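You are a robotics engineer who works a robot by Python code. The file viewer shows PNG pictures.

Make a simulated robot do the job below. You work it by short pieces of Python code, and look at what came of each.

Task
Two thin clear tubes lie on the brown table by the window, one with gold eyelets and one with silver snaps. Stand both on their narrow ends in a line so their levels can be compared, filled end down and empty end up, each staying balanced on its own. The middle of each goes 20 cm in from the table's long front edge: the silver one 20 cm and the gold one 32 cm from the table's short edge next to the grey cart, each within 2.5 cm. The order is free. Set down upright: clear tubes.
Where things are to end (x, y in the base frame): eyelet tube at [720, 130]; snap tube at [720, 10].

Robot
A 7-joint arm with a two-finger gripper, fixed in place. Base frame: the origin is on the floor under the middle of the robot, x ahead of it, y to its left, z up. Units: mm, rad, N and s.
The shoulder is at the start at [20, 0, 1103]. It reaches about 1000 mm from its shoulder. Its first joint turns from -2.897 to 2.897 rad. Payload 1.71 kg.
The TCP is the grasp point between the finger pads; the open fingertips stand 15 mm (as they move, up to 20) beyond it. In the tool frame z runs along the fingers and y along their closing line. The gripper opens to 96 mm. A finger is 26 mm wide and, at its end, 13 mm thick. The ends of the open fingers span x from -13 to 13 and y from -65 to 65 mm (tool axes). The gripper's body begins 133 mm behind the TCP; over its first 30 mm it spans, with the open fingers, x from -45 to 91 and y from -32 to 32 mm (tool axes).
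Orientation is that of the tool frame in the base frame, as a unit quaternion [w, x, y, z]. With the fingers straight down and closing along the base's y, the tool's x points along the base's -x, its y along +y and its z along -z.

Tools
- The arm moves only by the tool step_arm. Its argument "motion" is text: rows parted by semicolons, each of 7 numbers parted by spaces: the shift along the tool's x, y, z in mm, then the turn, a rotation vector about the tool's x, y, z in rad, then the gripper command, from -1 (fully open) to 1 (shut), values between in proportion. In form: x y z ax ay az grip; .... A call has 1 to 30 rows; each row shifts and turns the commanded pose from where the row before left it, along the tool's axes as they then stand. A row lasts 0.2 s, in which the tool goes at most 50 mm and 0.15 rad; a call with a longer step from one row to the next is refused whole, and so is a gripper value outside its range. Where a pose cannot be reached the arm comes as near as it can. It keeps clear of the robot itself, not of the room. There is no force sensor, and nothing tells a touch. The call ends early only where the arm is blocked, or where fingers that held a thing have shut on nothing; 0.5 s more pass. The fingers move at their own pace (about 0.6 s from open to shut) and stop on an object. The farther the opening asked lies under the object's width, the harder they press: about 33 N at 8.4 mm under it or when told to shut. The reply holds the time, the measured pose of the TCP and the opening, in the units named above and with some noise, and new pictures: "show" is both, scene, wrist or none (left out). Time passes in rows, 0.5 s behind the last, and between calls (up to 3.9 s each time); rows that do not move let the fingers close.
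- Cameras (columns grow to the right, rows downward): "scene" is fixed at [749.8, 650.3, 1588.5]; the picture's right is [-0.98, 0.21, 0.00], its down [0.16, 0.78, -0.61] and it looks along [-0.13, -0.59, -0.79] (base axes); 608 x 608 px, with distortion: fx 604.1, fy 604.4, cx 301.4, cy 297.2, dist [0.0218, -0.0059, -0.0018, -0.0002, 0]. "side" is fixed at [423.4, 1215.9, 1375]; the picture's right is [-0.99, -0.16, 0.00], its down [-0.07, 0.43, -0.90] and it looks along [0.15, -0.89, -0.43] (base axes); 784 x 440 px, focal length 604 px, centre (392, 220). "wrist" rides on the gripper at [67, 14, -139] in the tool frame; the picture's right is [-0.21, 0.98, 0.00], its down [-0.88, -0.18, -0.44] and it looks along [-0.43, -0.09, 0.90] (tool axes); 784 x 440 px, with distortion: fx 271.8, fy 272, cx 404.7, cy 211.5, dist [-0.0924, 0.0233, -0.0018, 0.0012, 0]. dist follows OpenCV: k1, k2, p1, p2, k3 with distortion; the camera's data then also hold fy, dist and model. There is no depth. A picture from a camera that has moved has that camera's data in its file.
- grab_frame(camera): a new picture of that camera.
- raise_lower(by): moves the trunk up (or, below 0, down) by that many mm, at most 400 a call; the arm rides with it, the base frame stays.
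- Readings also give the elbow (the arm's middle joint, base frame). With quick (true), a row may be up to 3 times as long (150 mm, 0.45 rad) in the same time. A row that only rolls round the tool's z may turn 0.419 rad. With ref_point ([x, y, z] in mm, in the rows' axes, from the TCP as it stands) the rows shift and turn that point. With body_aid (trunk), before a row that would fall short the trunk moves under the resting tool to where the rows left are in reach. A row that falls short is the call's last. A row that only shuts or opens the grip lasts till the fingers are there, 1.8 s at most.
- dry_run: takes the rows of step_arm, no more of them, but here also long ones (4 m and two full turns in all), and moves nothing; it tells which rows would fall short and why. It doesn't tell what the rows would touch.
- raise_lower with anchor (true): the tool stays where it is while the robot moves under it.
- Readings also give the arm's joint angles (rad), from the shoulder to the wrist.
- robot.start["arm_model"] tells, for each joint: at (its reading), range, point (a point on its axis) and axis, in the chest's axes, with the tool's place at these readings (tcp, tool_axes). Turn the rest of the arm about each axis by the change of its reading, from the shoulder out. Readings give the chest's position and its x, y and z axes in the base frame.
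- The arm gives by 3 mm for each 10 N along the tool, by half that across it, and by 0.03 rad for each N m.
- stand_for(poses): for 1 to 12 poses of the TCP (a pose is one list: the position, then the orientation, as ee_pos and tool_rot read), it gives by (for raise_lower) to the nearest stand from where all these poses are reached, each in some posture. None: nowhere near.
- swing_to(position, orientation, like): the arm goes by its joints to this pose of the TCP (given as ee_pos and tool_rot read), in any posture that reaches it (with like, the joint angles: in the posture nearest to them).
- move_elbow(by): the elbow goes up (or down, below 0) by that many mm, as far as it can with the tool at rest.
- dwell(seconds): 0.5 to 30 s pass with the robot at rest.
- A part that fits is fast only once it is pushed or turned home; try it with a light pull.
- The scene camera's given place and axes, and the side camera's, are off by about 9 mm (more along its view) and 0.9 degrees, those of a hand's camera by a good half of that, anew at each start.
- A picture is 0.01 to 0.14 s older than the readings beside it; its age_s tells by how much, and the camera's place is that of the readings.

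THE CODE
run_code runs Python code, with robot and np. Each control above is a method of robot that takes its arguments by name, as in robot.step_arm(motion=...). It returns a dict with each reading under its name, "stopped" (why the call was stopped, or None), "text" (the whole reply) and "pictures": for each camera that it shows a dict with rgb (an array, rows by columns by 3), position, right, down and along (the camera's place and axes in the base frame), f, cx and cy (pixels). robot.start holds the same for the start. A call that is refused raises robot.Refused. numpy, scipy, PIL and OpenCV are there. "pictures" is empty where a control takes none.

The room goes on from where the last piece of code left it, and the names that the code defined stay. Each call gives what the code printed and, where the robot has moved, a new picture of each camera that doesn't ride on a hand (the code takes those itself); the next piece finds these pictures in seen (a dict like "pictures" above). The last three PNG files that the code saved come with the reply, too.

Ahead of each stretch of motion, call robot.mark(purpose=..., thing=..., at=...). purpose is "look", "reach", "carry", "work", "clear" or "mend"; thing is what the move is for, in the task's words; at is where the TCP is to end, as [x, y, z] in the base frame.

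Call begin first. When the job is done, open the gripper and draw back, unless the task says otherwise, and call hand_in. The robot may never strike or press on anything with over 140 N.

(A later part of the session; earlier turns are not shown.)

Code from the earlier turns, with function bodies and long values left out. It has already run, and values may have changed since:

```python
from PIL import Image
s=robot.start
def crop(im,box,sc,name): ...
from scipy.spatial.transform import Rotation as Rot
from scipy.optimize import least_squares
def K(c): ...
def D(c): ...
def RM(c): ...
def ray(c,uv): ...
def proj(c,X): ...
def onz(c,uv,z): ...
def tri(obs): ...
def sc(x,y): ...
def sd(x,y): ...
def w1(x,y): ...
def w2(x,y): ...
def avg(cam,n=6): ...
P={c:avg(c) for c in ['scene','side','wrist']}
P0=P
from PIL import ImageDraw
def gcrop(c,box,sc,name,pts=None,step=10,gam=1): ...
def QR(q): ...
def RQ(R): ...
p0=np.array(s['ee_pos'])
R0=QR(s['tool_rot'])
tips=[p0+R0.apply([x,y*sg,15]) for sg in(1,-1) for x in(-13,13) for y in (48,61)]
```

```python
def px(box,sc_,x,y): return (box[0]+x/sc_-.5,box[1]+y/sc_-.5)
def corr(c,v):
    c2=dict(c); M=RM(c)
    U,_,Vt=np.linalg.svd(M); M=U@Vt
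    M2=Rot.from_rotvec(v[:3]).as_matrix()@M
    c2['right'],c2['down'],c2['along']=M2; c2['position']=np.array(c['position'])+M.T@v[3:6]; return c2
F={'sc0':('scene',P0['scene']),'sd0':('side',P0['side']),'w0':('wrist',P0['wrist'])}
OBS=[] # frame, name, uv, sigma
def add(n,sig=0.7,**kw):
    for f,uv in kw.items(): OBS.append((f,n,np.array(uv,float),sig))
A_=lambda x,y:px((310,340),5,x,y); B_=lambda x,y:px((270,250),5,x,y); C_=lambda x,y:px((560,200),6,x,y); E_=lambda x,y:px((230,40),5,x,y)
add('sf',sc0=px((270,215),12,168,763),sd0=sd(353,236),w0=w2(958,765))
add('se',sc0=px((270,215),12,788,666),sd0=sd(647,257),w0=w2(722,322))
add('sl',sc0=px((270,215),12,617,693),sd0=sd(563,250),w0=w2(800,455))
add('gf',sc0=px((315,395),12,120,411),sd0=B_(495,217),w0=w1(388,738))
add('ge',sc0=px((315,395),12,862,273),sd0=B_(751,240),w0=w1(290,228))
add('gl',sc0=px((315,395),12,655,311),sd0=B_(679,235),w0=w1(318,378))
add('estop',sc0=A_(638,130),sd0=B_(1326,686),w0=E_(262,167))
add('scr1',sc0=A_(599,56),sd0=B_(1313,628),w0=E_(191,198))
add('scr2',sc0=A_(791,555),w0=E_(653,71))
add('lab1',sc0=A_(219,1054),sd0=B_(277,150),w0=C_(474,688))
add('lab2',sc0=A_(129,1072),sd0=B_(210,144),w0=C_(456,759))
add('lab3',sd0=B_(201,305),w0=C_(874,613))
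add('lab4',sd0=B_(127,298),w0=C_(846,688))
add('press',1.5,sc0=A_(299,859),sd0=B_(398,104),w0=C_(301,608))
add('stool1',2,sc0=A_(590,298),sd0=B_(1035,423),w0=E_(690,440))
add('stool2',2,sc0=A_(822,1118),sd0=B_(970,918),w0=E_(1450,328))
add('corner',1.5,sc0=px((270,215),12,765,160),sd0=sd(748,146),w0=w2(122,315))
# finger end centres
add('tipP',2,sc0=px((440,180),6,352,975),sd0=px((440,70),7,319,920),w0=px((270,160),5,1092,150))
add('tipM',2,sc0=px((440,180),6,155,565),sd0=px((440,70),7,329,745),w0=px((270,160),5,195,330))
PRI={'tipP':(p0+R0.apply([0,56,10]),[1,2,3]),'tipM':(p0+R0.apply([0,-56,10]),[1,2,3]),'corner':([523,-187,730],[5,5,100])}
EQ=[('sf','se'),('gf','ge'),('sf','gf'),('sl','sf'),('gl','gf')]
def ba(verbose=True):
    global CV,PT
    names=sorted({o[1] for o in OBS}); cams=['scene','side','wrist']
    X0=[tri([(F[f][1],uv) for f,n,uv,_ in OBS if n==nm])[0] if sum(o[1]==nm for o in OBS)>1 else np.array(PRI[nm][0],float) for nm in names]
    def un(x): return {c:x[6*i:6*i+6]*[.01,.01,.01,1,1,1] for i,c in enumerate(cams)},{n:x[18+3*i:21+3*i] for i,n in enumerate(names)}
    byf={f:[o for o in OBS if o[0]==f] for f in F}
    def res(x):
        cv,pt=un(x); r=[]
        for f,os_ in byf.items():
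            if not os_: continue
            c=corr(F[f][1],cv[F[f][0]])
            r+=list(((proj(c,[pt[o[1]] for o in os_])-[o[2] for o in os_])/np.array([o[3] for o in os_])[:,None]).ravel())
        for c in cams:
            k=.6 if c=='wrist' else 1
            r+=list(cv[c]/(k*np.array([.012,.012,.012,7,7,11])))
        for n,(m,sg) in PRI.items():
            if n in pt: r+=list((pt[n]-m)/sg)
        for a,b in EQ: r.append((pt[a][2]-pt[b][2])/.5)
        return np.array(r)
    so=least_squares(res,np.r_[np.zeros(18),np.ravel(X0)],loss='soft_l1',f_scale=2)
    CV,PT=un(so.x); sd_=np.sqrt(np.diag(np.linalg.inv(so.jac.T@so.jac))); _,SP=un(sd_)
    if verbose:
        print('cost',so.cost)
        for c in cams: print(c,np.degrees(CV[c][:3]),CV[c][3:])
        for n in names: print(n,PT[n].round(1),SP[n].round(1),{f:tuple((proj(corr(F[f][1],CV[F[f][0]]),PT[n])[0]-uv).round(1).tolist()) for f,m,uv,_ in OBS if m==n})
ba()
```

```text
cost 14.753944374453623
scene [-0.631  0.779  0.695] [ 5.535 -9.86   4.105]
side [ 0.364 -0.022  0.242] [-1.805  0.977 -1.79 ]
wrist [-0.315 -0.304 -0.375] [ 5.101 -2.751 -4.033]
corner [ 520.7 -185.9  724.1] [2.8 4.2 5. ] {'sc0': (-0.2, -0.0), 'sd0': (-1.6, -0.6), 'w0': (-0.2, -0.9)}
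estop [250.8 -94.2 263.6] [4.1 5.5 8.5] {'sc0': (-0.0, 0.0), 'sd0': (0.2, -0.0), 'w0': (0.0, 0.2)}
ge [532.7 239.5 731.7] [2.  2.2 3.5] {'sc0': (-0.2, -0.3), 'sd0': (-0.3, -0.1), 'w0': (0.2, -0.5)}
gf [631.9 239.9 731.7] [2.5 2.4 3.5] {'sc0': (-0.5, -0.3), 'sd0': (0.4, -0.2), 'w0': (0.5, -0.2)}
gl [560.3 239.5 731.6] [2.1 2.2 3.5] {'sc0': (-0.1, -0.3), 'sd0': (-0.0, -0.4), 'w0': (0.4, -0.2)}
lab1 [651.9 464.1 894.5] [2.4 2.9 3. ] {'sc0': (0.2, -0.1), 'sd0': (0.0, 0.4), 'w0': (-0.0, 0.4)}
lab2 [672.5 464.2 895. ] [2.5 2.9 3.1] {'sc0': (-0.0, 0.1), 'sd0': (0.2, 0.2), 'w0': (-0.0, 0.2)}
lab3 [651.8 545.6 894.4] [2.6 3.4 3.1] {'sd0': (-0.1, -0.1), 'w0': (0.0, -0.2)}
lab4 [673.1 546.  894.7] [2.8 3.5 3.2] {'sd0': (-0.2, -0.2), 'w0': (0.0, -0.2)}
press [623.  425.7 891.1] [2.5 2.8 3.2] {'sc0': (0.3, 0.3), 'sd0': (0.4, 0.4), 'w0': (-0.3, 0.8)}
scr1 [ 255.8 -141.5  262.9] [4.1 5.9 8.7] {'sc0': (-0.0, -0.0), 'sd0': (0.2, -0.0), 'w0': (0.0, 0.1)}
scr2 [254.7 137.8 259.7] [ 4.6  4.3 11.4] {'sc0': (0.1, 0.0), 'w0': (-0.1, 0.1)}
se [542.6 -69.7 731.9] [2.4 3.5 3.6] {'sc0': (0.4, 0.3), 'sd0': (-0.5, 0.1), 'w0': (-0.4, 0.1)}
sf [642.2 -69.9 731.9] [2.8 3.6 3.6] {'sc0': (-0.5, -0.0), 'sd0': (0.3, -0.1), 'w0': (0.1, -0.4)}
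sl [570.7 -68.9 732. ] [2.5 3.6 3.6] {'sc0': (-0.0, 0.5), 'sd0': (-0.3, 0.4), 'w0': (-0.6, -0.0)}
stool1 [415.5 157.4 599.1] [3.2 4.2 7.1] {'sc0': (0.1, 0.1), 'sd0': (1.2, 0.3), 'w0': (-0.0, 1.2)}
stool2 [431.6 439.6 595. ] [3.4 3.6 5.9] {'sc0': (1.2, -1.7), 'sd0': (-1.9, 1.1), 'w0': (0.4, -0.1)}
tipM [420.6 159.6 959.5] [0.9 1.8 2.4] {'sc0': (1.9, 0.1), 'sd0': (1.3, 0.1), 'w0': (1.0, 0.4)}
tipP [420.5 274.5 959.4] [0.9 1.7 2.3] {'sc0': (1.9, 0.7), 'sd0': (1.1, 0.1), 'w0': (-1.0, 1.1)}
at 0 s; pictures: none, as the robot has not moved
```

```python
gcrop(P0['wrist'],(280,200,345,285),12,'a.png')
gcrop(P0['scene'],(450,248,490,286),22,'b.png')
gcrop(P0['wrist'],(460,165,525,250),12,'c.png')
AM=s['arm_model']
def fk(q,chest=None):
    q=np.array(q); R=np.eye(3); t=np.zeros(3); pts=[]
    for i in range(7):
        a=np.array(AM['axis'][i]);p=np.array(AM['point'][i]); pts.append(R@p+t)
        Ri=Rot.from_rotvec(a/np.linalg.norm(a)*(q[i]-AM['at'][i])).as_matrix()
        t=t+R@(p-Ri@p); R=R@Ri
    C=np.array(s['chest axes']).T; c=np.array(s['chest position'] if chest is None else chest)
    return C@(R@AM['tcp']+t)+c, Rot.from_matrix(C@R@np.array(AM['tool_axes']).T), np.array(pts)@C.T+c
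print(fk(AM['at'])[0],fk(AM['at'])[1].as_matrix(),fk(AM['at'])[2])
def Rg(a): # grasp: fingers a deg below horizontal, pointing +x
    a=np.radians(a); z=np.array([np.cos(a),0,-np.sin(a)]); y=np.array([0,1.,0]); return Rot.from_matrix(np.c_[np.cross(y,z),y,z])
def Rp(a,yaw): return Rot.from_euler('z',yaw,degrees=True)*Rot.from_euler('y',90,degrees=True)*Rg(a)
lo,hi=np.array(AM['range']).T
def ik(p,R,q0):
    def r(q):
        a,b,_=fk(q); return np.r_[a-p,300*(b*R.inv()).as_rotvec(),1.0*(q-q0)]
    so=least_squares(r,np.clip(q0,lo+1e-3,hi-1e-3),bounds=(lo,hi)); return so.x,np.linalg.norm(so.fun[:6])
from scipy.spatial.transform import Slerp
def track(q,pa,Ra,pb,Rb,n=10):
    sl=Slerp([0,1],Rot.concatenate([Ra,Rb])); e=0
    for t in np.linspace(0,1,n+1)[1:]:
        q,er=ik(pa+(np.array(pb)-pa)*t,sl(t),q); e=max(e,er)
    return q,e
for nm,g,t in [('gold',[555,240,743],[720,130,805]),('silver',[565,-70,743],[720,10,805])]:
  for a in [10,25,45,65,90]:
    q,e=track(np.array(AM['at']),p0,R0,g,Rg(a)); print(nm,a,q.round(2),round(e,1))
    for yaw in [-150,-120,-90,-60,60,90,120,150]:
        q2,e=track(q,np.array(g,float),Rg(a),t,Rp(a,yaw),8)
        if e<3: print('     ',yaw,q2.round(2),round(e,1),'turn',np.degrees((Rp(a,yaw)*Rg(a).inv()).magnitude()).round())
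```

```text
[404.834 218.622 975.959] [[-1.    -0.     0.015]
 [-0.     1.     0.003]
 [-0.015  0.003 -1.   ]] [[  19.796    0.999  932.142]
 [  19.808    1.    1101.572]
 [  55.173   30.393 1213.204]
 [ 169.696  115.071 1459.347]
 [ 260.306  158.553 1404.233]
 [ 400.999  217.924 1232.968]
 [ 402.037  218.123 1162.939]]
gold 10 [-1.26  1.58 -0.56  1.94  0.94 -1.06  0.61] 0.0
      -150 [ 0.06  1.18  0.46  1.1   2.63 -0.79 -0.09] 0.0 turn 159.0
      -120 [ 0.12  1.25  0.59  1.01  2.61 -0.91 -0.66] 0.0 turn 139.0
      -90 [-0.36  1.33 -0.67  0.85  0.91  1.19  1.32] 0.0 turn 120.0
      -60 [-0.24  1.38 -0.42  0.61  0.59  1.3   0.98] 0.0 turn 104.0
      60 [-0.36  1.56 -1.09  0.32 -2.18 -1.53  2.18] 0.1 turn 104.0
      90 [-0.54  1.53 -1.24  0.69 -2.03 -1.38  1.49] 0.0 turn 120.0
      120 [-0.65  1.61 -1.51  0.91 -1.71 -1.37  0.81] 0.0 turn 139.0
      150 [-0.68  1.78 -1.85  1.05 -1.28 -1.53  0.21] 0.0 turn 159.0
gold 25 [-1.17  1.39 -0.54  2.03  0.65 -0.88  0.63] 0.0
      -150 [-0.44  1.12 -0.55  1.41  1.31  0.61  1.8 ] 0.0 turn 159.0
      -120 [-0.21  1.13 -0.3   1.23  0.98  0.77  1.49] 0.0 turn 139.0
      -90 [-0.1   1.27 -0.18  0.88  0.69  1.09  1.26] 0.0 turn 120.0
      90 [-0.3   1.5   0.18  0.35 -0.6   1.47 -1.13] 0.1 turn 120.0
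      120 [-0.75  1.48 -1.17  1.   -2.25 -1.03  1.01] 0.0 turn 139.0
      150 [-0.86  1.52 -1.32  1.3  -1.74 -0.91  0.13] 0.0 turn 159.0
gold 45 [-0.97  1.15 -0.45  2.02  0.33 -0.55  0.56] 0.0
      -150 [ 0.43  1.21  0.76  1.67  0.53 -0.27  1.73] 0.0 turn 159.0
      -120 [0.34 1.2  0.5  1.38 0.72 0.42 1.25] 0.0 turn 139.0
      -90 [0.16 1.38 0.25 0.8  0.6  1.14 1.16] 0.0 turn 120.0
      120 [-0.55  1.29 -0.25  1.03 -0.7   0.93 -1.15] 0.0 turn 139.0
      150 [-0.68  1.16 -0.47  1.49 -1.1   0.28 -1.02] 0.0 turn 159.0
gold 65 [-0.72  1.02 -0.27  1.87  0.17 -0.09  0.44] 0.0
      -150 [ 0.79  1.82  1.3   1.76  0.22 -0.53  1.22] 0.0 turn 159.0
      -120 [0.57 1.43 0.78 1.4  0.94 0.46 0.75] 0.0 turn 139.0
      -90 [0.24 1.59 0.36 0.56 0.76 1.37 1.06] 0.0 turn 120.0
      120 [-0.72  1.47 -0.49  0.93 -0.75  1.06 -0.99] 0.0 turn 139.0
      150 [-1.08  1.56 -1.04  1.54 -1.03  0.12 -0.54] 0.0 turn 159.0
gold 90 [-0.5   1.07 -0.13  1.5   0.2   0.58  0.27] 0.0
      -150 [ 0.76  1.87  1.06  1.64  2.12  0.68 -0.79] 0.0 turn 159.0
      -120 [0.51 1.6  0.62 1.22 1.35 0.99 0.38] 0.0 turn 139.0
      150 [-1.06  1.73 -0.92  1.39 -1.32  0.67 -0.14] 0.0 turn 159.0
silver 10 [-0.17  1.52 -0.35  2.11  0.08 -1.85  0.39] 0.0
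      -150 [ 0.42  1.29  0.88  1.15  2.17 -0.93 -0.04] 0.0 turn 159.0
      -120 [ 0.38  1.3   0.81  1.05  2.38 -0.98 -0.72] 0.0 turn 139.0
      -90 [-0.09  1.26 -0.37  0.88  0.6   1.11  1.25] 0.0 turn 120.0
      -60 [ 0.01  1.33 -0.11  0.67  0.26  1.25  0.91] 0.0 turn 104.0
      60 [-0.34  1.51 -1.17  0.66 -2.1  -1.42  1.85] 0.0 turn 104.0
      90 [-0.46  1.54 -1.34  0.87 -1.91 -1.35  1.21] 0.0 turn 120.0
      120 [-0.54  1.62 -1.52  1.04 -1.65 -1.36  0.56] 0.0 turn 139.0
      150 [-0.56  1.75 -1.75  1.15 -1.33 -1.48 -0.04] 0.0 turn 159.0
silver 25 [-0.09  1.32 -0.3   2.21 -0.11 -1.52  0.27] 0.0
      -150 [-0.09  1.05 -0.27  1.43  1.06  0.52  1.71] 0.0 turn 159.0
      -120 [ 0.11  1.12 -0.05  1.2   0.67  0.75  1.48] 0.0 turn 139.0
      -90 [0.18 1.29 0.1  0.82 0.37 1.13 1.25] 0.0 turn 120.0
      90 [-0.04  1.32  0.38  0.79 -0.85  1.26 -1.06] 0.0 turn 120.0
      120 [-0.66  1.46 -1.18  1.19 -2.13 -0.91  0.72] 0.0 turn 139.0
      150 [-0.71  1.46 -1.25  1.42 -1.65 -0.84 -0.19] 0.0 turn 159.0
silver 45 [ 0.07  1.07 -0.14  2.19 -0.23 -0.92  0.13] 0.0
      -150 [ 0.66  1.23  0.78  1.65  0.63 -0.12  1.46] 0.0 turn 159.0
      -120 [0.53 1.24 0.53 1.3  0.52 0.58 1.29] 0.0 turn 139.0
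      -90 [0.35 1.48 0.43 0.59 0.34 1.32 1.18] 0.0 turn 120.0
      90 [-0.29  1.49 -0.08  0.53 -0.68  1.42 -1.09] 0.0 turn 120.0
      120 [-0.4   1.19 -0.24  1.27 -0.89  0.73 -1.07] 0.0 turn 139.0
      150 [-0.72  1.27 -0.85  1.64 -1.01 -0.14 -1.  ] 0.0 turn 159.0
silver 65 [ 0.21  0.96  0.06  2.03 -0.1  -0.27 -0.09] 0.0
      -150 [ 1.02  1.84  1.33  1.72  0.56 -0.34  0.78] 0.0 turn 159.0
      -120 [0.66 1.4  0.62 1.27 0.86 0.72 0.85] 0.0 turn 139.0
      120 [-0.65  1.39 -0.57  1.24 -0.89  0.78 -0.84] 0.0 turn 139.0
      150 [-1.03  1.79 -1.3   1.7  -0.56 -0.28 -0.82] 0.0 turn 159.0
silver 90 [ 0.07  1.01 -0.08  1.66  0.15  0.48 -0.25] 0.0
      -150 [ 0.82  1.64  0.79  1.59  1.9   0.83 -0.32] 0.0 turn 159.0
      -120 [0.61 1.61 0.5  1.06 1.23 1.18 0.57] 0.0 turn 139.0
      120 [-0.72  1.68 -0.72  1.02 -0.95  1.09 -0.67] 0.0 turn 139.0
      150 [-1.1   2.06 -1.3   1.57 -1.41  0.25  0.34] 0.0 turn 159.0
at 0 s; pictures: a.png, b.png, c.png
```

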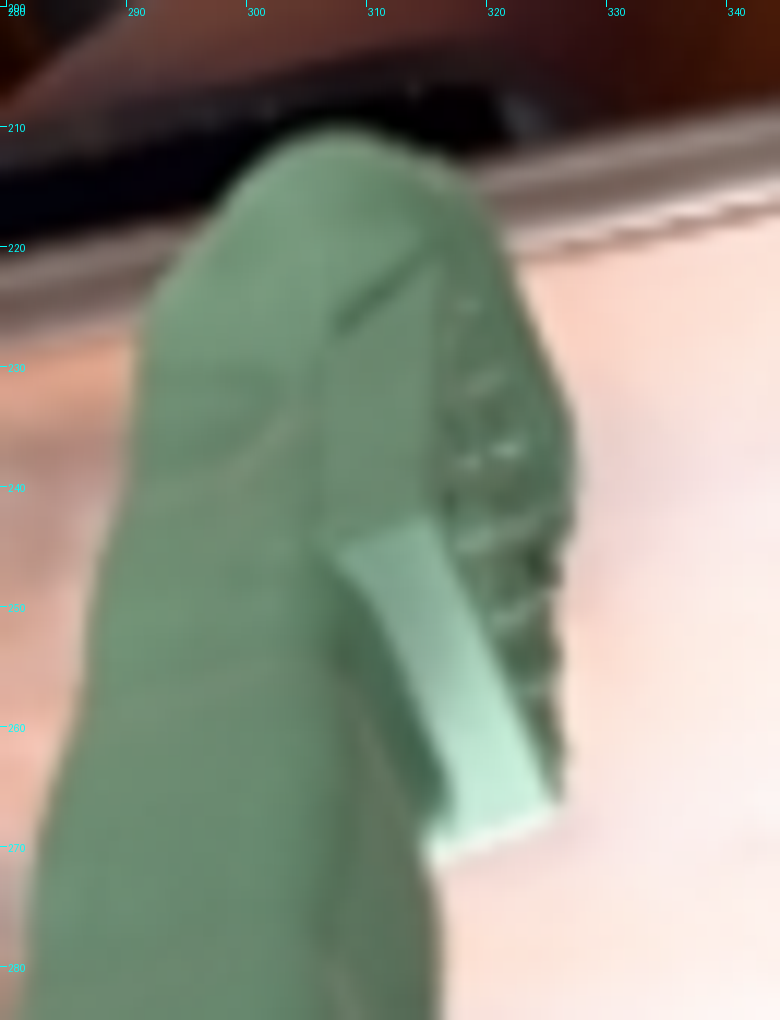

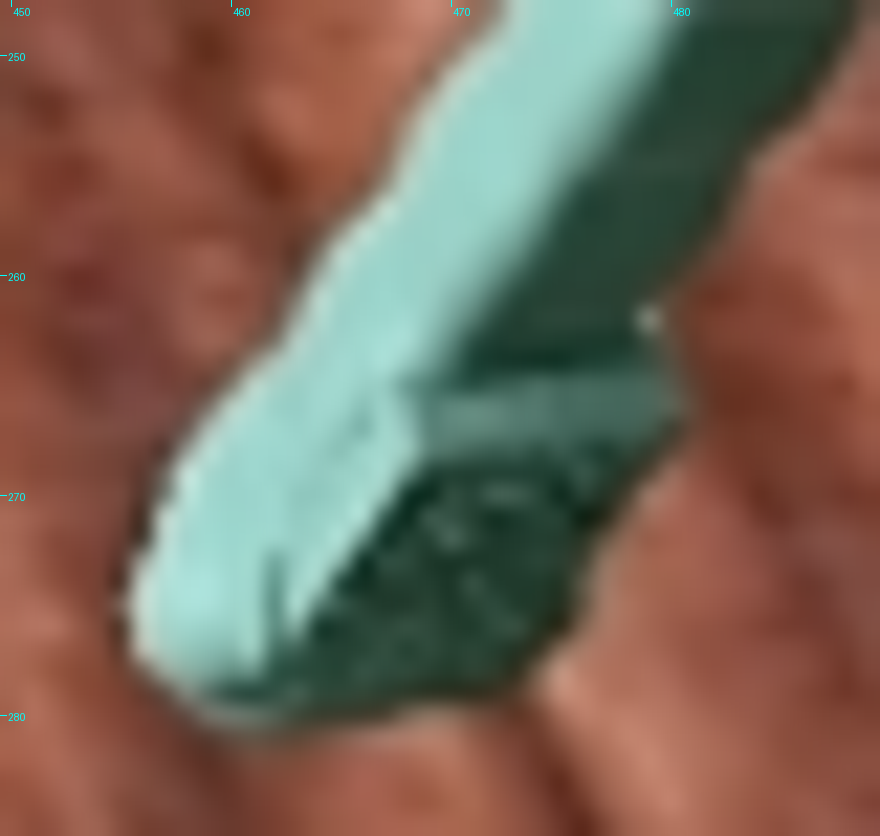

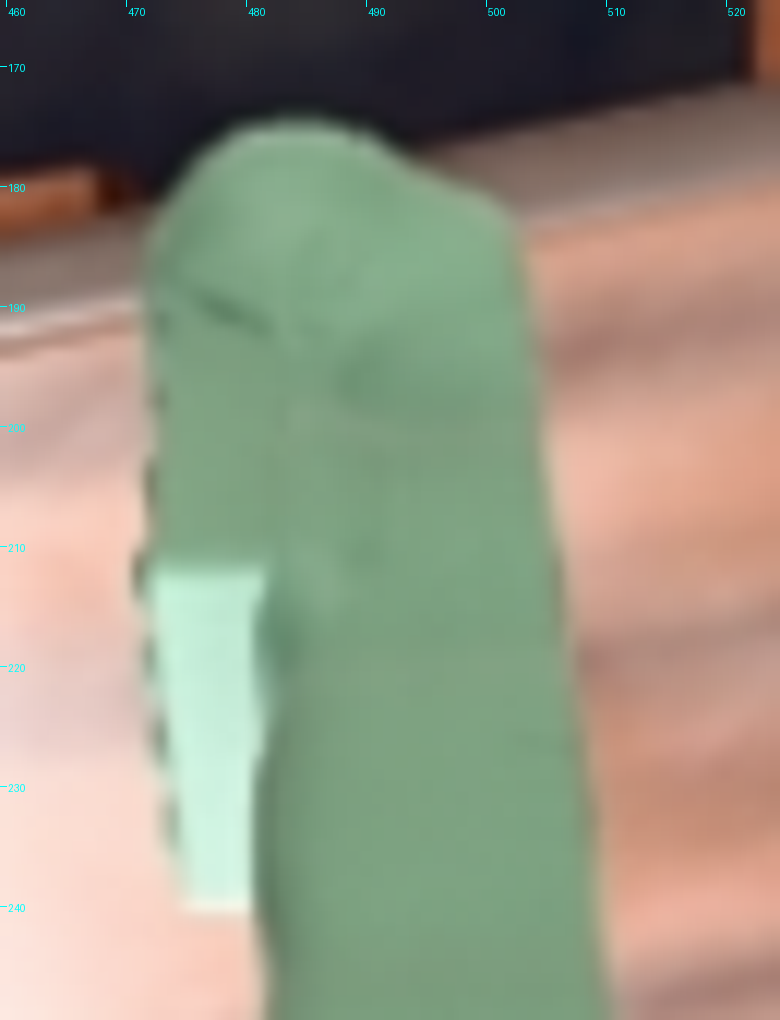

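```python
CMD=[p0.copy(),Rg(90),-1.0]
def gv(mm): return 1-mm/48.
def rows_of(poses,start=None):
    p,R=(start or CMD)[:2]; out=[]
    for q,S,g in poses:
        out.append(np.r_[R.inv().apply(np.array(q,float)-p),(R.inv()*S).as_rotvec(),g]); p,R=np.array(q,float),S
    return np.array(out)
def txt(rows): return '; '.join(' '.join('%.4f'%v for v in r[:3])+' '+' '.join('%.6f'%v for v in r[3:6])+' %.4f'%r[6] for r in rows)
def ease(t,k=.25):
    t=np.clip(t,0,1); v=1/(1-k)
    return np.where(t<k,v*t*t/(2*k),np.where(t>1-k,1-v*(1-t)**2/(2*k),v*(t-k/2)))
def bez(Pt,u):
    Pt=[np.array(p,float) for p in Pt]
    while len(Pt)>1: Pt=[a*(1-u)+b*u for a,b in zip(Pt,Pt[1:])]
    return Pt[0]
def path(ctrl,R1,g1,n,rt=(0,1),gt=(0,1),start=None,k=.25,kr=.15):
    p,R,g=start or CMD; sl=Slerp([0,1],Rot.concatenate([R,R1])); out=[]
    for t in np.arange(1,n+1)/n:
        out.append((bez([p]+list(ctrl),float(ease(t,k))),sl(float(ease((t-rt[0])/(rt[1]-rt[0]),kr))),g+(g1-g)*float(np.clip((t-gt[0])/(gt[1]-gt[0]),0,1))))
    return out
def go(poses):
    global CMD,last
    rw=rows_of(poses); last=robot.step_arm(motion=txt(rw)); CMD=[np.array(poses[-1][0],float),poses[-1][1],poses[-1][2]]
    print(last['text']); print('stopped',last['stopped'],'pos err',np.array(last['ee_pos'])-CMD[0],'rot err deg',np.degrees((QR(last['tool_rot'])*CMD[1].inv()).as_rotvec()))
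    return last
def chk(poses):
    rw=rows_of(poses); print(len(rw),'rows max',np.linalg.norm(rw[:,:3],axis=1).max(),np.linalg.norm(rw[:,3:6],axis=1).max()); print(robot.dry_run(motion=txt(rw))['text'])
a_=80
for yg,ys in [(150,150),(140,140),(165,165),(150,-150),(-150,-150)]:
    plan=[([550,240,800],Rg(a_),0),([560,240,745],Rg(a_),0),([560,240,830],Rg(a_),0),([705,137,830],Rp(a_,yg),0),([708,137,794],Rp(a_,yg),0),([640,170,830],Rp(a_,yg),0),([560,-70,830],Rg(a_),0),([570,-70,745],Rg(a_),0),([570,-70,830],Rg(a_),0),([708,17,830],Rp(a_,ys),0),([708,17,794],Rp(a_,ys),0)]
    r=robot.dry_run(motion=txt(rows_of(plan))); print(yg,ys,r)
```

```text
150 150 {'stopped': None, 'text': 'every row is in reach', 'every row is in reach': '', 'pictures': {}}
140 140 {'stopped': None, 'text': 'every row is in reach', 'every row is in reach': '', 'pictures': {}}
165 165 {'stopped': None, 'text': 'every row is in reach', 'every row is in reach': '', 'pictures': {}}
150 -150 {'stopped': None, 'text': 'every row is in reach', 'every row is in reach': '', 'pictures': {}}
-150 -150 {'stopped': None, 'text': 'every row is in reach', 'every row is in reach': '', 'pictures': {}}
at 0 s; pictures: scene, side
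```

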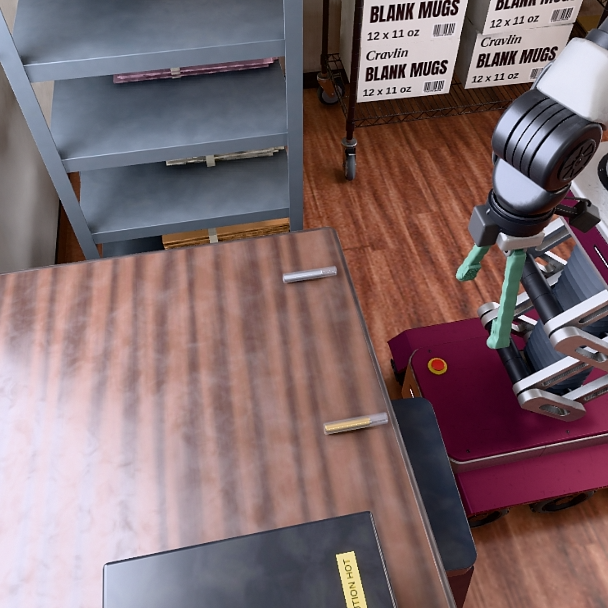

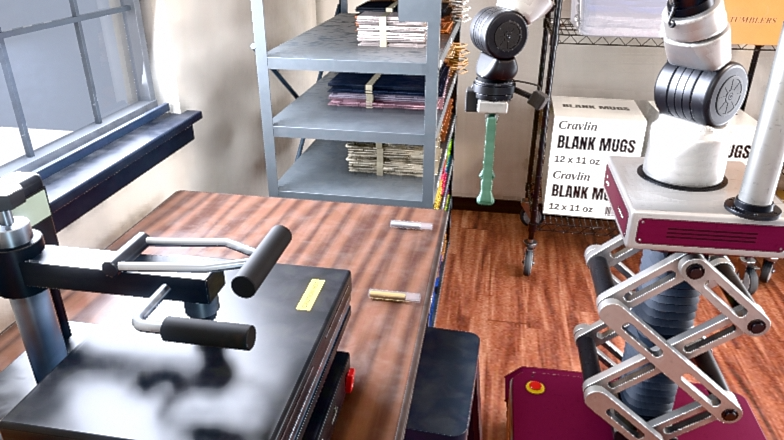

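```python
robot.mark(purpose='reach',thing='eyelet tube',at=[561,240,745])
ps=path([[535,240,890],[555.5,239.7,780]],Rg(80),gv(42),11,rt=(0,.8),gt=(0,.6))
chk(ps); go(ps)
P1={c:avg(c) for c in ['scene','side','wrist']}; L1=last
def cc(Pn,c): return corr(Pn[c],CV[c])
def tipsof(r,gap=None):
    p=np.array(r['ee_pos']);R=QR(r['tool_rot']);h=(gap or r['finger_gap'])/2
    return [p+R.apply([x,y*sg,19]) for sg in(1,-1) for x in(-13,13) for y in (h,h+13)]
pts=[PT[n] for n in PT if not n.startswith('tip')]
gcrop(P1['wrist'],(0,0,784,440),2,'a.png',proj(cc(P1,'wrist'),[PT[n] for n in['ge','gl','gf','estop','scr1','scr2']]+tipsof(L1)),step=50)
gcrop(P1['scene'],(310,350,430,460),9,'b.png',proj(cc(P1,'scene'),tipsof(L1)))
gcrop(P1['side'],(350,230,450,320),10,'c.png',proj(cc(P1,'side'),tipsof(L1)))
```

```text
11 rows max 30.769128003749625 0.023333278769977712
every row is in reach
clock: 3.4
ee_pos: [555.0, 241.2, 782.3]
tool_rot: [0.086, 0.001, 0.996, 0.002]
finger_gap: 42.1
joint angles: [-0.593, 0.906, -0.176, 1.756, 0.166, 0.323, 0.344]
elbow: [305.1, 184.9, 1320.9]
joints allow a turn about the tool's z of: [3.491, -4.363]
trunk travel left (down, up): [-182.0, 204.0]
chest position: [18.3, 1.0, 1101.1]
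chest axes: [[0.9999, -0.0002, -0.0167], [0.0002, 1.0, 0.0], [0.0167, 0.0, 0.9999]]
stopped None pos err [-0.5  1.5  2.3] rot err deg [ 0.238  0.13  -0.094]
at 3 s; pictures: scene, side, a.png, b.png, c.png
```

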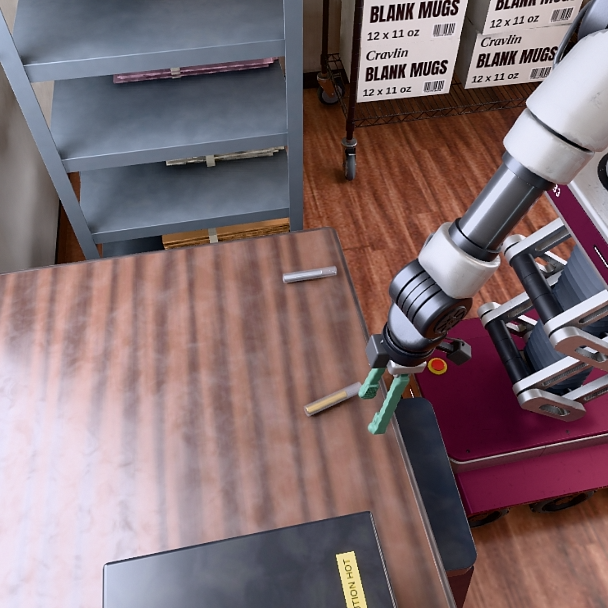

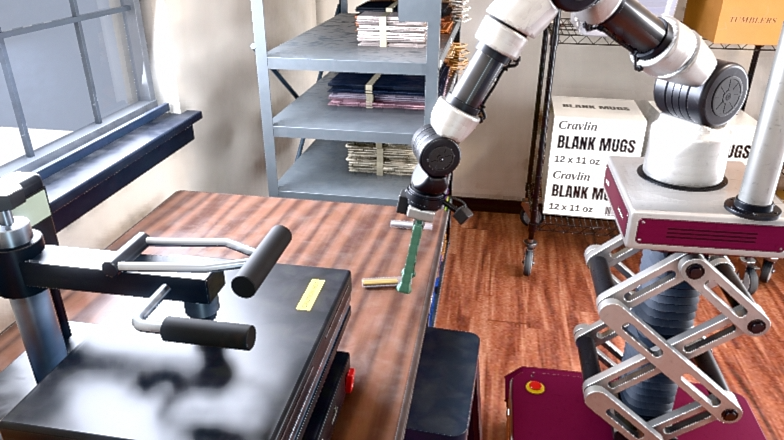

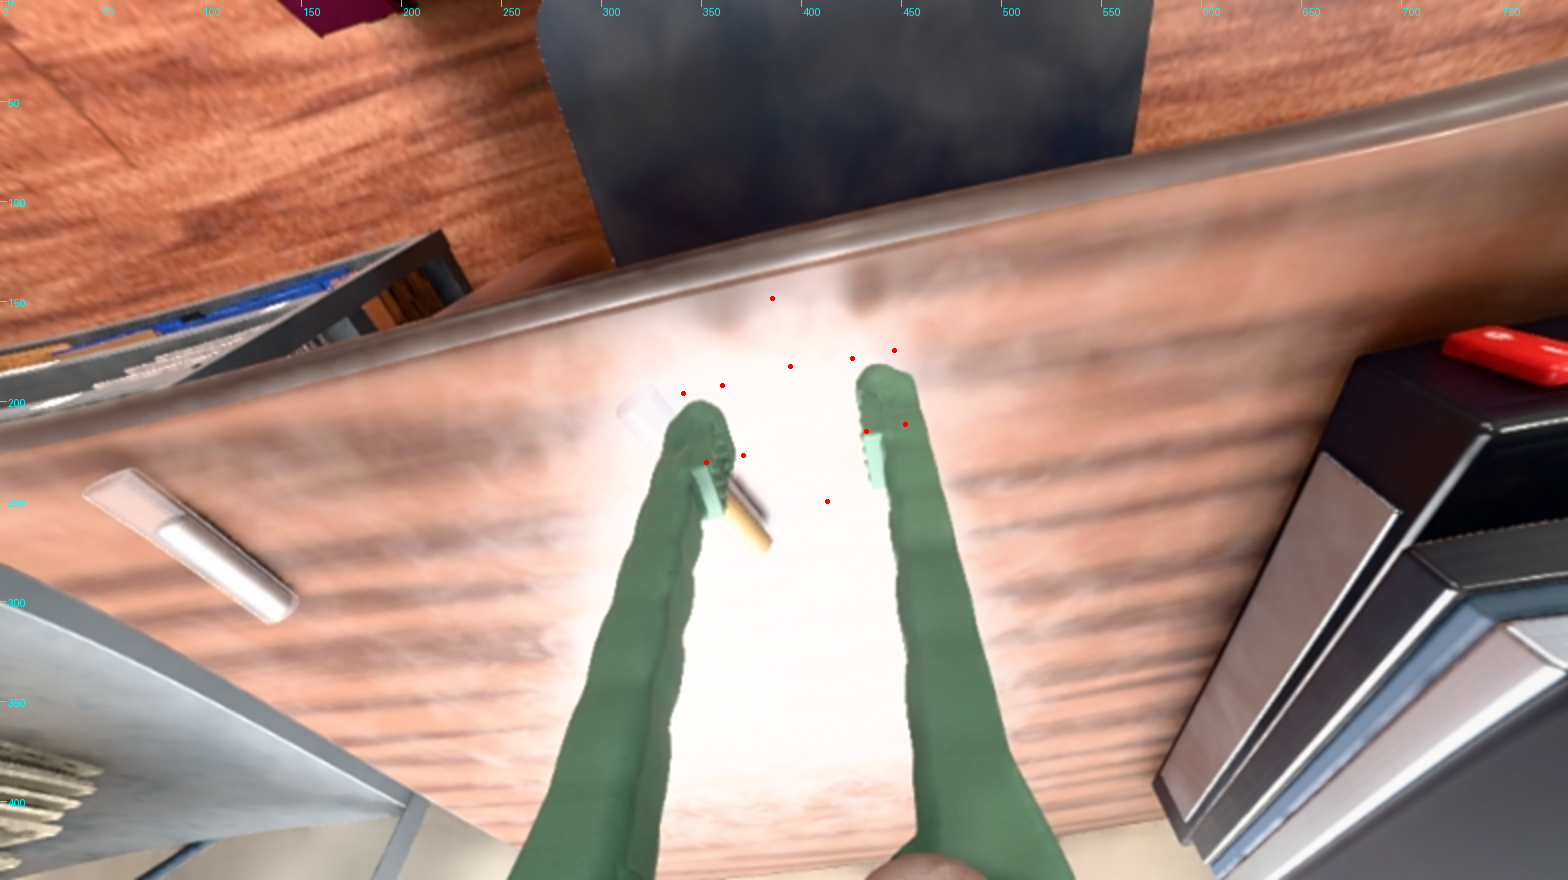

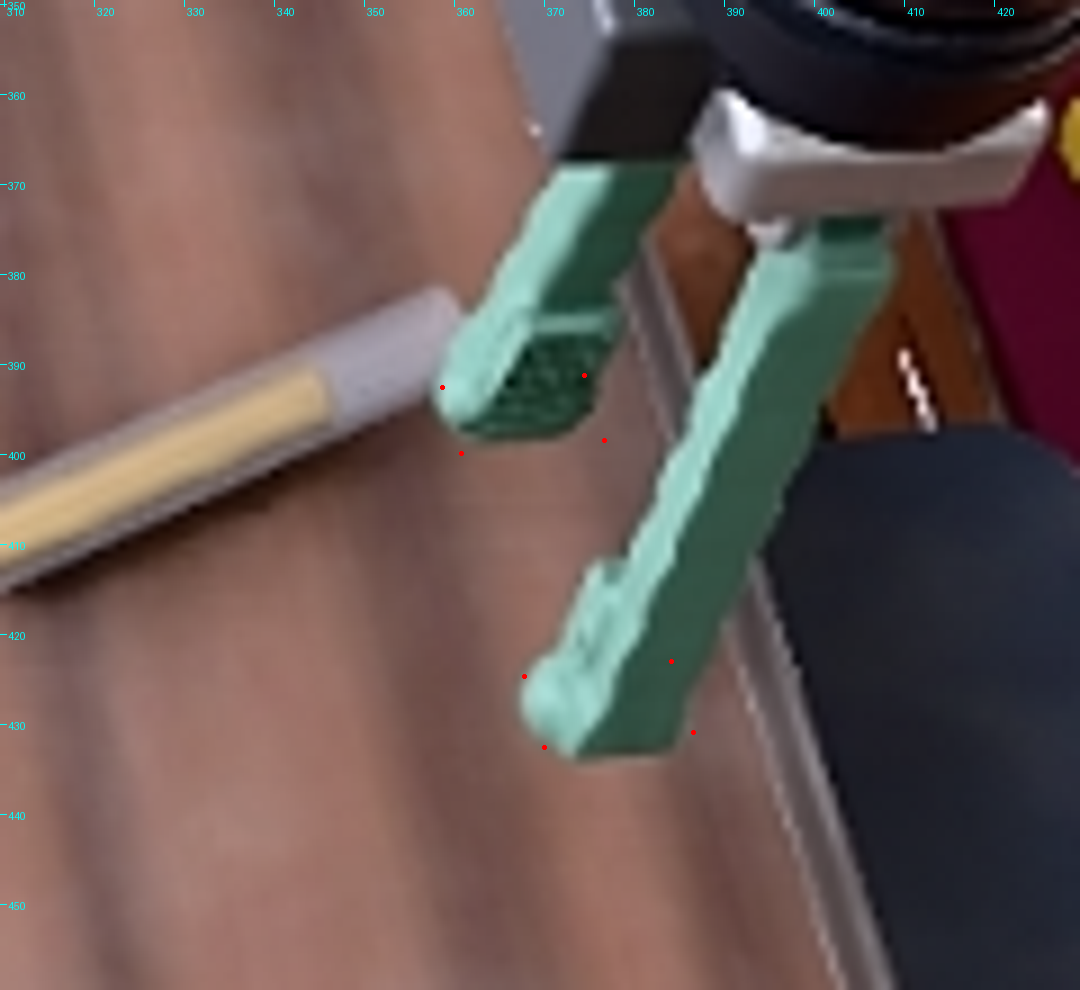

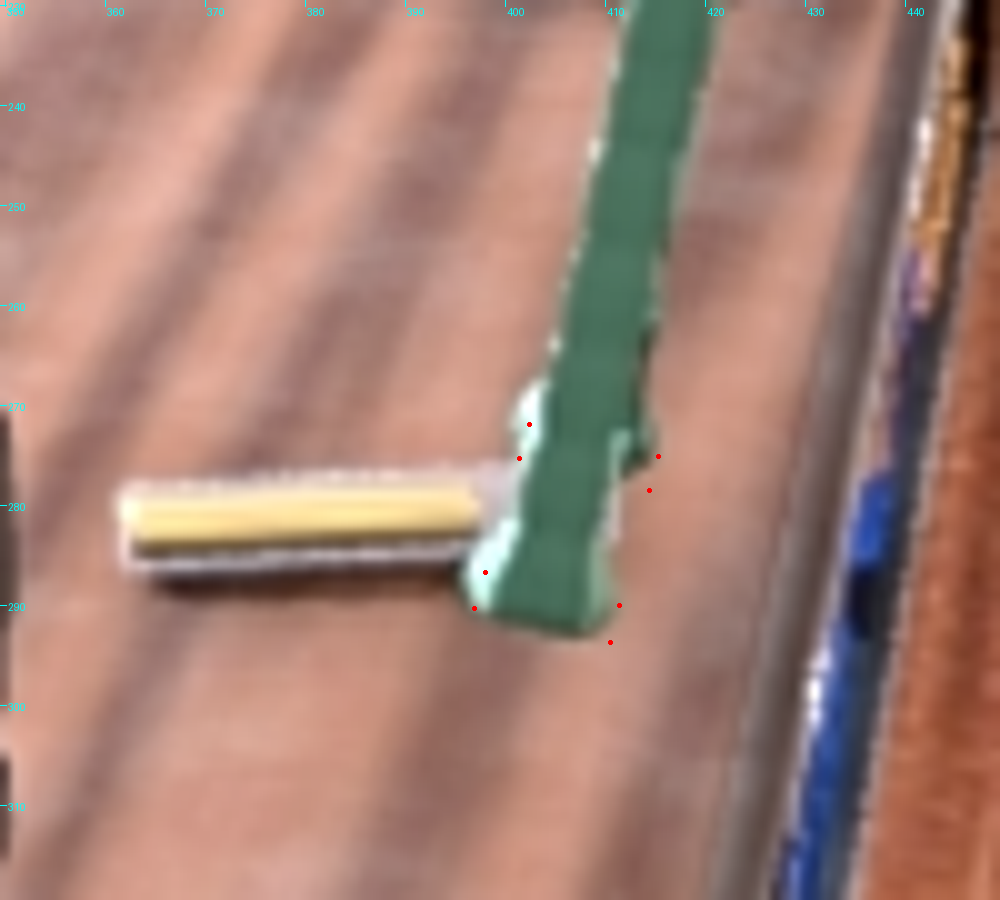

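```python
P1b={c:avg(c) for c in ['scene','side','wrist']}
print(np.abs(P1b['scene']['rgb'][370:430,295:365].astype(int)-P1['scene']['rgb'][370:430,295:365]).max())
print(P1['wrist']['position'],P1b['wrist']['position'])
gcrop(P1b['scene'],(295,370,395,440),12,'a.png')
gcrop(P1b['wrist'],(295,170,475,290),7,'b.png',gam=3)
gcrop(P1b['wrist'],(30,220,170,320),9,'c.png',proj(cc(P1b,'wrist'),[PT[n] for n in['se','sl','sf']]))
```

```text
2
[464.6 253.9 907.6] [464.6 253.9 907.6]
at 3 s; pictures: a.png, b.png, c.png
```

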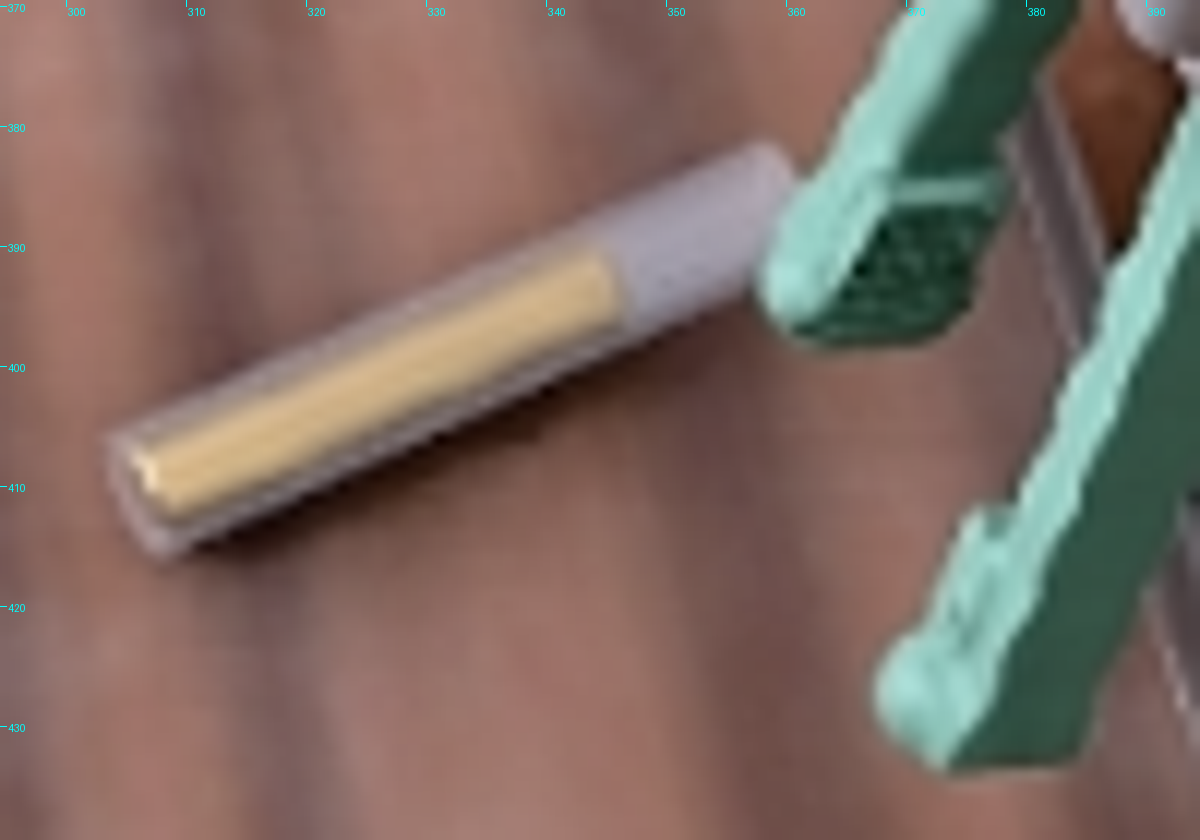

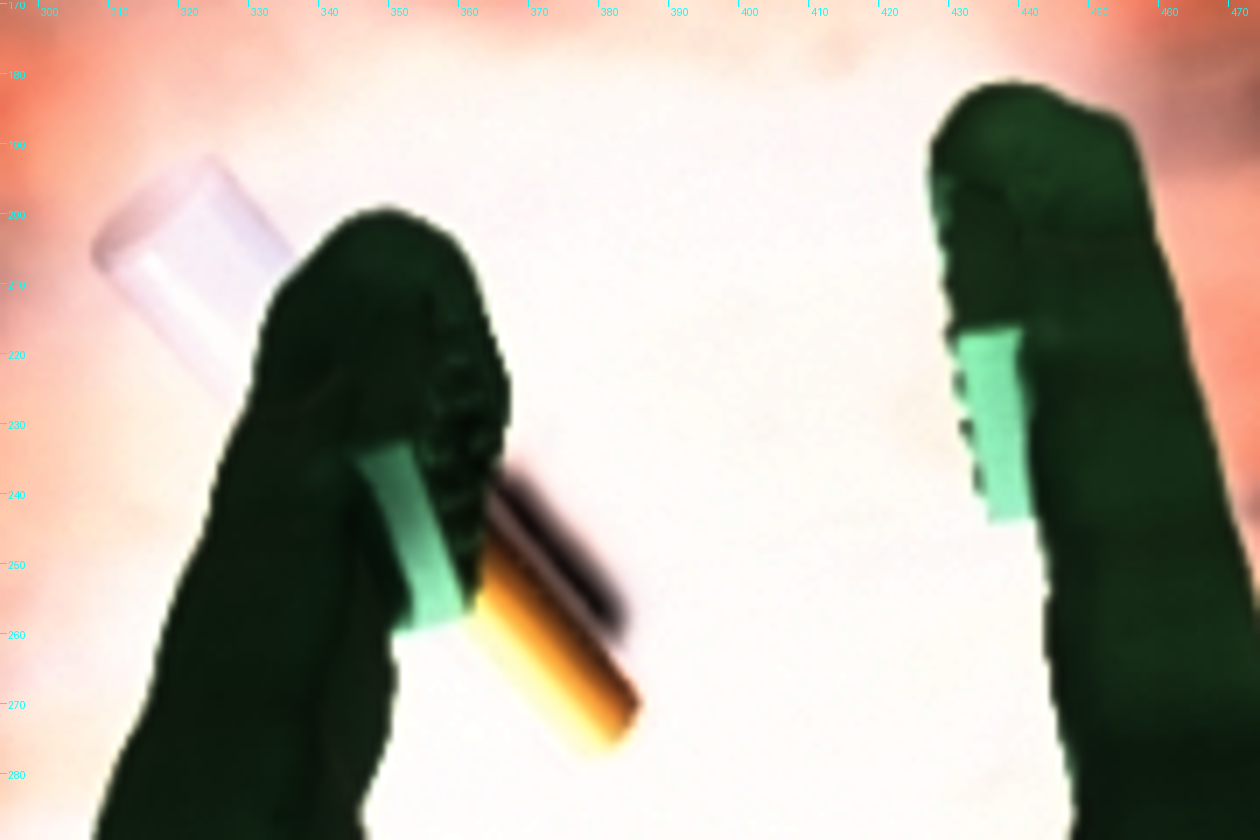

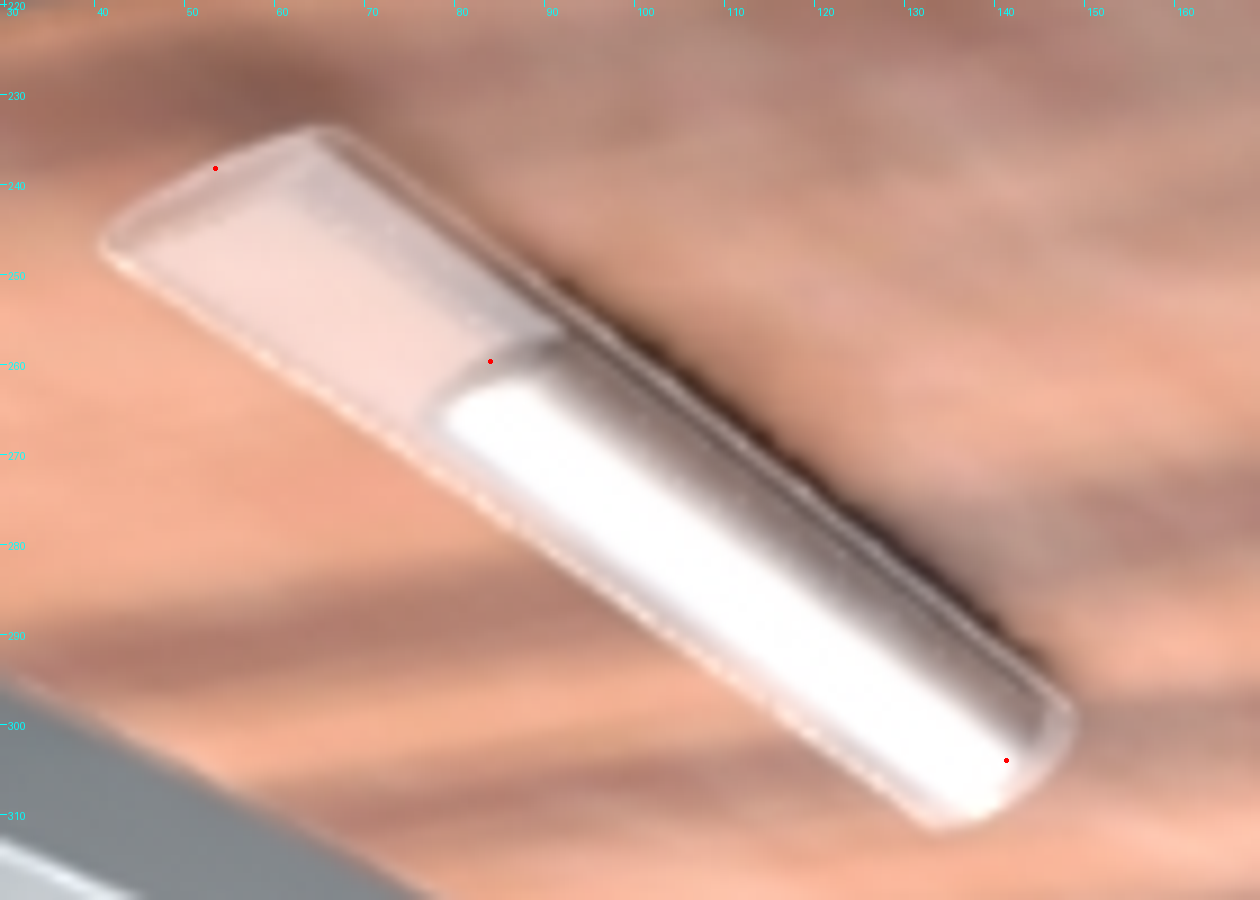

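```python
F['w1']=('wrist',P1b['wrist'])
G_=lambda x,y:px((295,370),12,x,y); H_=lambda x,y:px((295,170),7,x,y); I_=lambda x,y:px((30,220),9,x,y); J_=lambda x,y:px((350,230),10,x,y)
add('se',w1=I_(216,187)); add('sl',w1=I_(497,377)); add('sf',w1=I_(1000,765))
add('gf2',sc0=G_(140,494),sd0=J_(122,527)); add('gl2',sc0=G_(612,280),sd0=J_(478,515))
add('gc2',sc0=G_(152,487),sd0=J_(130,526),w1=H_(614,728))
add('ge2',1,sc0=G_(797,200),w1=H_(153,206))
EQ+= [('gf2','gf'),('gl2','gf'),('ge2','gf'),('gc2','gf')]
OBS=[o for o in OBS if not o[1].startswith('tip')]
# tool-fixed observations: (frame, pose key, kind, sx, sy, uv, sigma)
POSE={0:(p0,R0,95.9),1:(np.array(L1['ee_pos']),QR(L1['tool_rot']),42.1)}
TO=[('w0',0,'pad',1,-1,px((280,200),12,432,520),.7),('w0',0,'pad',-1,-1,px((280,200),12,558,815),.7),('w0',0,'pad',1,1,px((460,165),12,148,570),.7),('w0',0,'pad',-1,1,px((460,165),12,185,912),.7),
('sc0',0,'pad',-1,-1,px((450,248),22,420,462),.7),('sc0',0,'pad',1,-1,px((450,248),22,690,425),.7),
('w1',1,'pad',1,-1,H_(412,443),.7),('w1',1,'pad',-1,-1,H_(467,615),.7),('w1',1,'pad',1,1,H_(958,332),.7),('w1',1,'pad',-1,1,H_(988,523),.7),
('sc0',1,'pad',-1,-1,G_(890,207),.7),('sc0',1,'pad',1,-1,G_(1005,192),.7)]
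def ba2(show=None):
    global CV,PT,TP
    names=sorted({o[1] for o in OBS}); cams=['scene','side','wrist']; ks=sorted(POSE); wf=[f for f in F if F[f][0]=='wrist']
    X0=[tri([(F[f][1],uv) for f,n,uv,_ in OBS if n==nm])[0] for nm in names]; N=18+3*len(names); M=N+1+2*len(ks)
    def un(x): return {c:x[6*i:6*i+6]*[.01,.01,.01,1,1,1] for i,c in enumerate(cams)},{n:x[18+3*i:21+3*i] for i,n in enumerate(names)},(x[N],{k:x[N+1+2*i:N+3+2*i] for i,k in enumerate(ks)}),{f:x[M+6*i:M+6*i+6]*[.01,.01,.01,1,1,1] for i,f in enumerate(wf)}
    def cam(f,cv,wn): return corr(F[f][1],cv[F[f][0]]+wn.get(f,0))
    def tres(cs,tp): return [(proj(cs[f],POSE[k][0]+POSE[k][1].apply([sx*tp[0],sy*tp[1][k][0],tp[1][k][1]]))[0]-uv)/sg for f,k,_,sx,sy,uv,sg in TO]
    byf={f:[o for o in OBS if o[0]==f] for f in F}
    def res(x):
        cv,pt,tp,wn=un(x); r=[]; cs={f:cam(f,cv,wn) for f in F}
        for f,os_ in byf.items():
            if os_: r+=list(((proj(cs[f],[pt[o[1]] for o in os_])-[o[2] for o in os_])/np.array([o[3] for o in os_])[:,None]).ravel())
        r+=list(np.ravel(tres(cs,tp)))
        for k in ks: r+=[(tp[1][k][0]-POSE[k][2]/2)/1.5,(tp[1][k][1]+11)/5]
        for c in cams: r+=list(cv[c]/((.6 if c=='wrist' else 1)*np.array([.012,.012,.012,7,7,11])))
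        for f in wf: r+=list(wn[f]/[.002,.002,.002,.4,.4,.4])
        r+=list((pt['corner']-PRI['corner'][0])/PRI['corner'][1])
        for a,b in EQ: r.append((pt[a][2]-pt[b][2])/.4)
        return np.array(r)
    so=least_squares(res,np.r_[np.zeros(18),np.ravel(X0),8,np.ravel([[POSE[k][2]/2,-11] for k in ks]),np.zeros(6*len(wf))],loss='soft_l1',f_scale=2)
    CV,PT,TP,wn=un(so.x); _,SP,_,_=un(np.sqrt(np.diag(np.linalg.inv(so.jac.T@so.jac)))); cs={f:cam(f,CV,wn) for f in F}
    print('cost',so.cost,TP); print(np.round(tres(cs,TP),1).tolist())
    for c in cams: print(c,np.degrees(CV[c][:3]),CV[c][3:])
    for n in names:
        if show is None or n[0:2] in show: print(n,PT[n].round(1),SP[n].round(1),{f:tuple((proj(cs[f],PT[n])[0]-uv).round(1).tolist()) for f,m,uv,_ in OBS if m==n})
ba2()
```

```text
cost 25.665903844490686 (np.float64(8.479122400555935), {0: array([ 42.041, -17.15 ]), 1: array([ 21.346, -11.613])})
[[-0.4, -0.4], [-0.1, -0.2], [-0.0, 0.6], [0.0, -0.6], [0.1, -0.0], [0.1, -0.3], [-0.6, -0.5], [0.8, 0.3], [-0.4, 0.8], [0.8, -0.3], [-1.0, 0.0], [0.4, 0.6]]
scene [-0.557  0.829  0.65 ] [ 6.679 -8.432 -0.955]
side [ 0.349 -0.087  0.194] [-2.866  6.114 -4.494]
wrist [ 0.017 -0.443 -0.467] [ 5.203 -9.53  -3.278]
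corner [ 519.2 -187.5  718.3] [2.2 3.8 5. ] {'sc0': (0.0, 0.1), 'sd0': (-1.5, -0.6), 'w0': (0.0, -0.5)}
estop [249.7 -92.2 258. ] [3.1 4.1 7.7] {'sc0': (0.0, 0.1), 'sd0': (0.0, -0.0), 'w0': (-0.1, 0.1)}
gc2 [652.3 206.2 726.5] [1.4 0.9 3.4] {'sc0': (-0.4, 0.5), 'sd0': (-0.2, 0.3), 'w1': (-0.4, -0.4)}
ge [531.6 240.9 726.3] [1.2 1.1 3.4] {'sc0': (-0.2, -0.3), 'sd0': (-0.0, 0.0), 'w0': (0.3, -0.2)}
ge2 [556.8 178.9 726.3] [1.2 0.9 3.4] {'sc0': (-0.2, -0.5), 'w1': (0.2, -0.1)}
gf [631.7 241.3 726.3] [1.4 1.2 3.4] {'sc0': (-0.4, -0.4), 'sd0': (0.4, -0.1), 'w0': (0.6, -0.2)}
gf2 [653.3 205.9 726.4] [1.5 1.5 3.4] {'sc0': (-0.1, -0.0), 'sd0': (0.1, 0.2)}
gl [559.4 241.  726.3] [1.2 1.1 3.4] {'sc0': (-0.1, -0.4), 'sd0': (0.1, -0.3), 'w0': (0.5, 0.0)}
gl2 [584.2 187.2 726.3] [1.3 1.5 3.4] {'sc0': (0.1, 0.1), 'sd0': (-0.1, -0.4)}
lab1 [651.7 467.6 890.8] [1.5 1.3 3.1] {'sc0': (0.3, -0.0), 'sd0': (-0.0, 0.4), 'w0': (-0.2, 0.5)}
lab2 [672.4 467.7 891.3] [1.5 1.3 3.1] {'sc0': (0.1, 0.1), 'sd0': (0.1, 0.1), 'w0': (-0.1, 0.3)}
lab3 [651.3 549.8 891. ] [1.7 1.8 3.2] {'sd0': (-0.1, -0.1), 'w0': (0.0, -0.1)}
lab4 [672.7 550.3 891.4] [1.8 1.8 3.2] {'sd0': (-0.2, -0.2), 'w0': (0.0, -0.3)}
press [622.5 428.8 887.1] [1.7 1.6 3.4] {'sc0': (0.4, 0.4), 'sd0': (0.5, 0.4), 'w0': (-0.4, 1.0)}
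scr1 [ 254.7 -139.7  257.3] [3.1 4.4 7.8] {'sc0': (0.0, 0.1), 'sd0': (-0.0, -0.0), 'w0': (-0.1, -0.0)}
scr2 [254.1 140.7 254.8] [ 3.3  3.2 10.4] {'sc0': (-0.1, -0.1), 'w0': (0.1, -0.1)}
se [541.3 -71.  726.3] [1.3 2.1 3.4] {'sc0': (0.6, 0.2), 'sd0': (-0.3, -0.0), 'w0': (-0.3, 0.6), 'w1': (0.1, -0.1)}
sf [641.3 -71.7 726.3] [1.5 2.1 3.4] {'sc0': (-0.0, -0.3), 'sd0': (0.6, -0.3), 'w0': (-0.0, -0.4), 'w1': (0.3, 0.3)}
sl [569.8 -70.  726.3] [1.3 2.1 3.4] {'sc0': (0.1, 0.5), 'sd0': (-0.2, 0.3), 'w0': (-0.4, 0.4), 'w1': (-0.1, -0.0)}
stool1 [414.  158.7 593.2] [2.7 3.7 7. ] {'sc0': (0.1, 0.1), 'sd0': (1.5, 0.4), 'w0': (0.0, 1.5)}
stool2 [430.5 442.9 589.8] [2.6 2.7 5.9] {'sc0': (1.0, -2.1), 'sd0': (-1.6, 1.4), 'w0': (0.7, 0.1)}
at 3 s; pictures: none, as the robot has not moved
```

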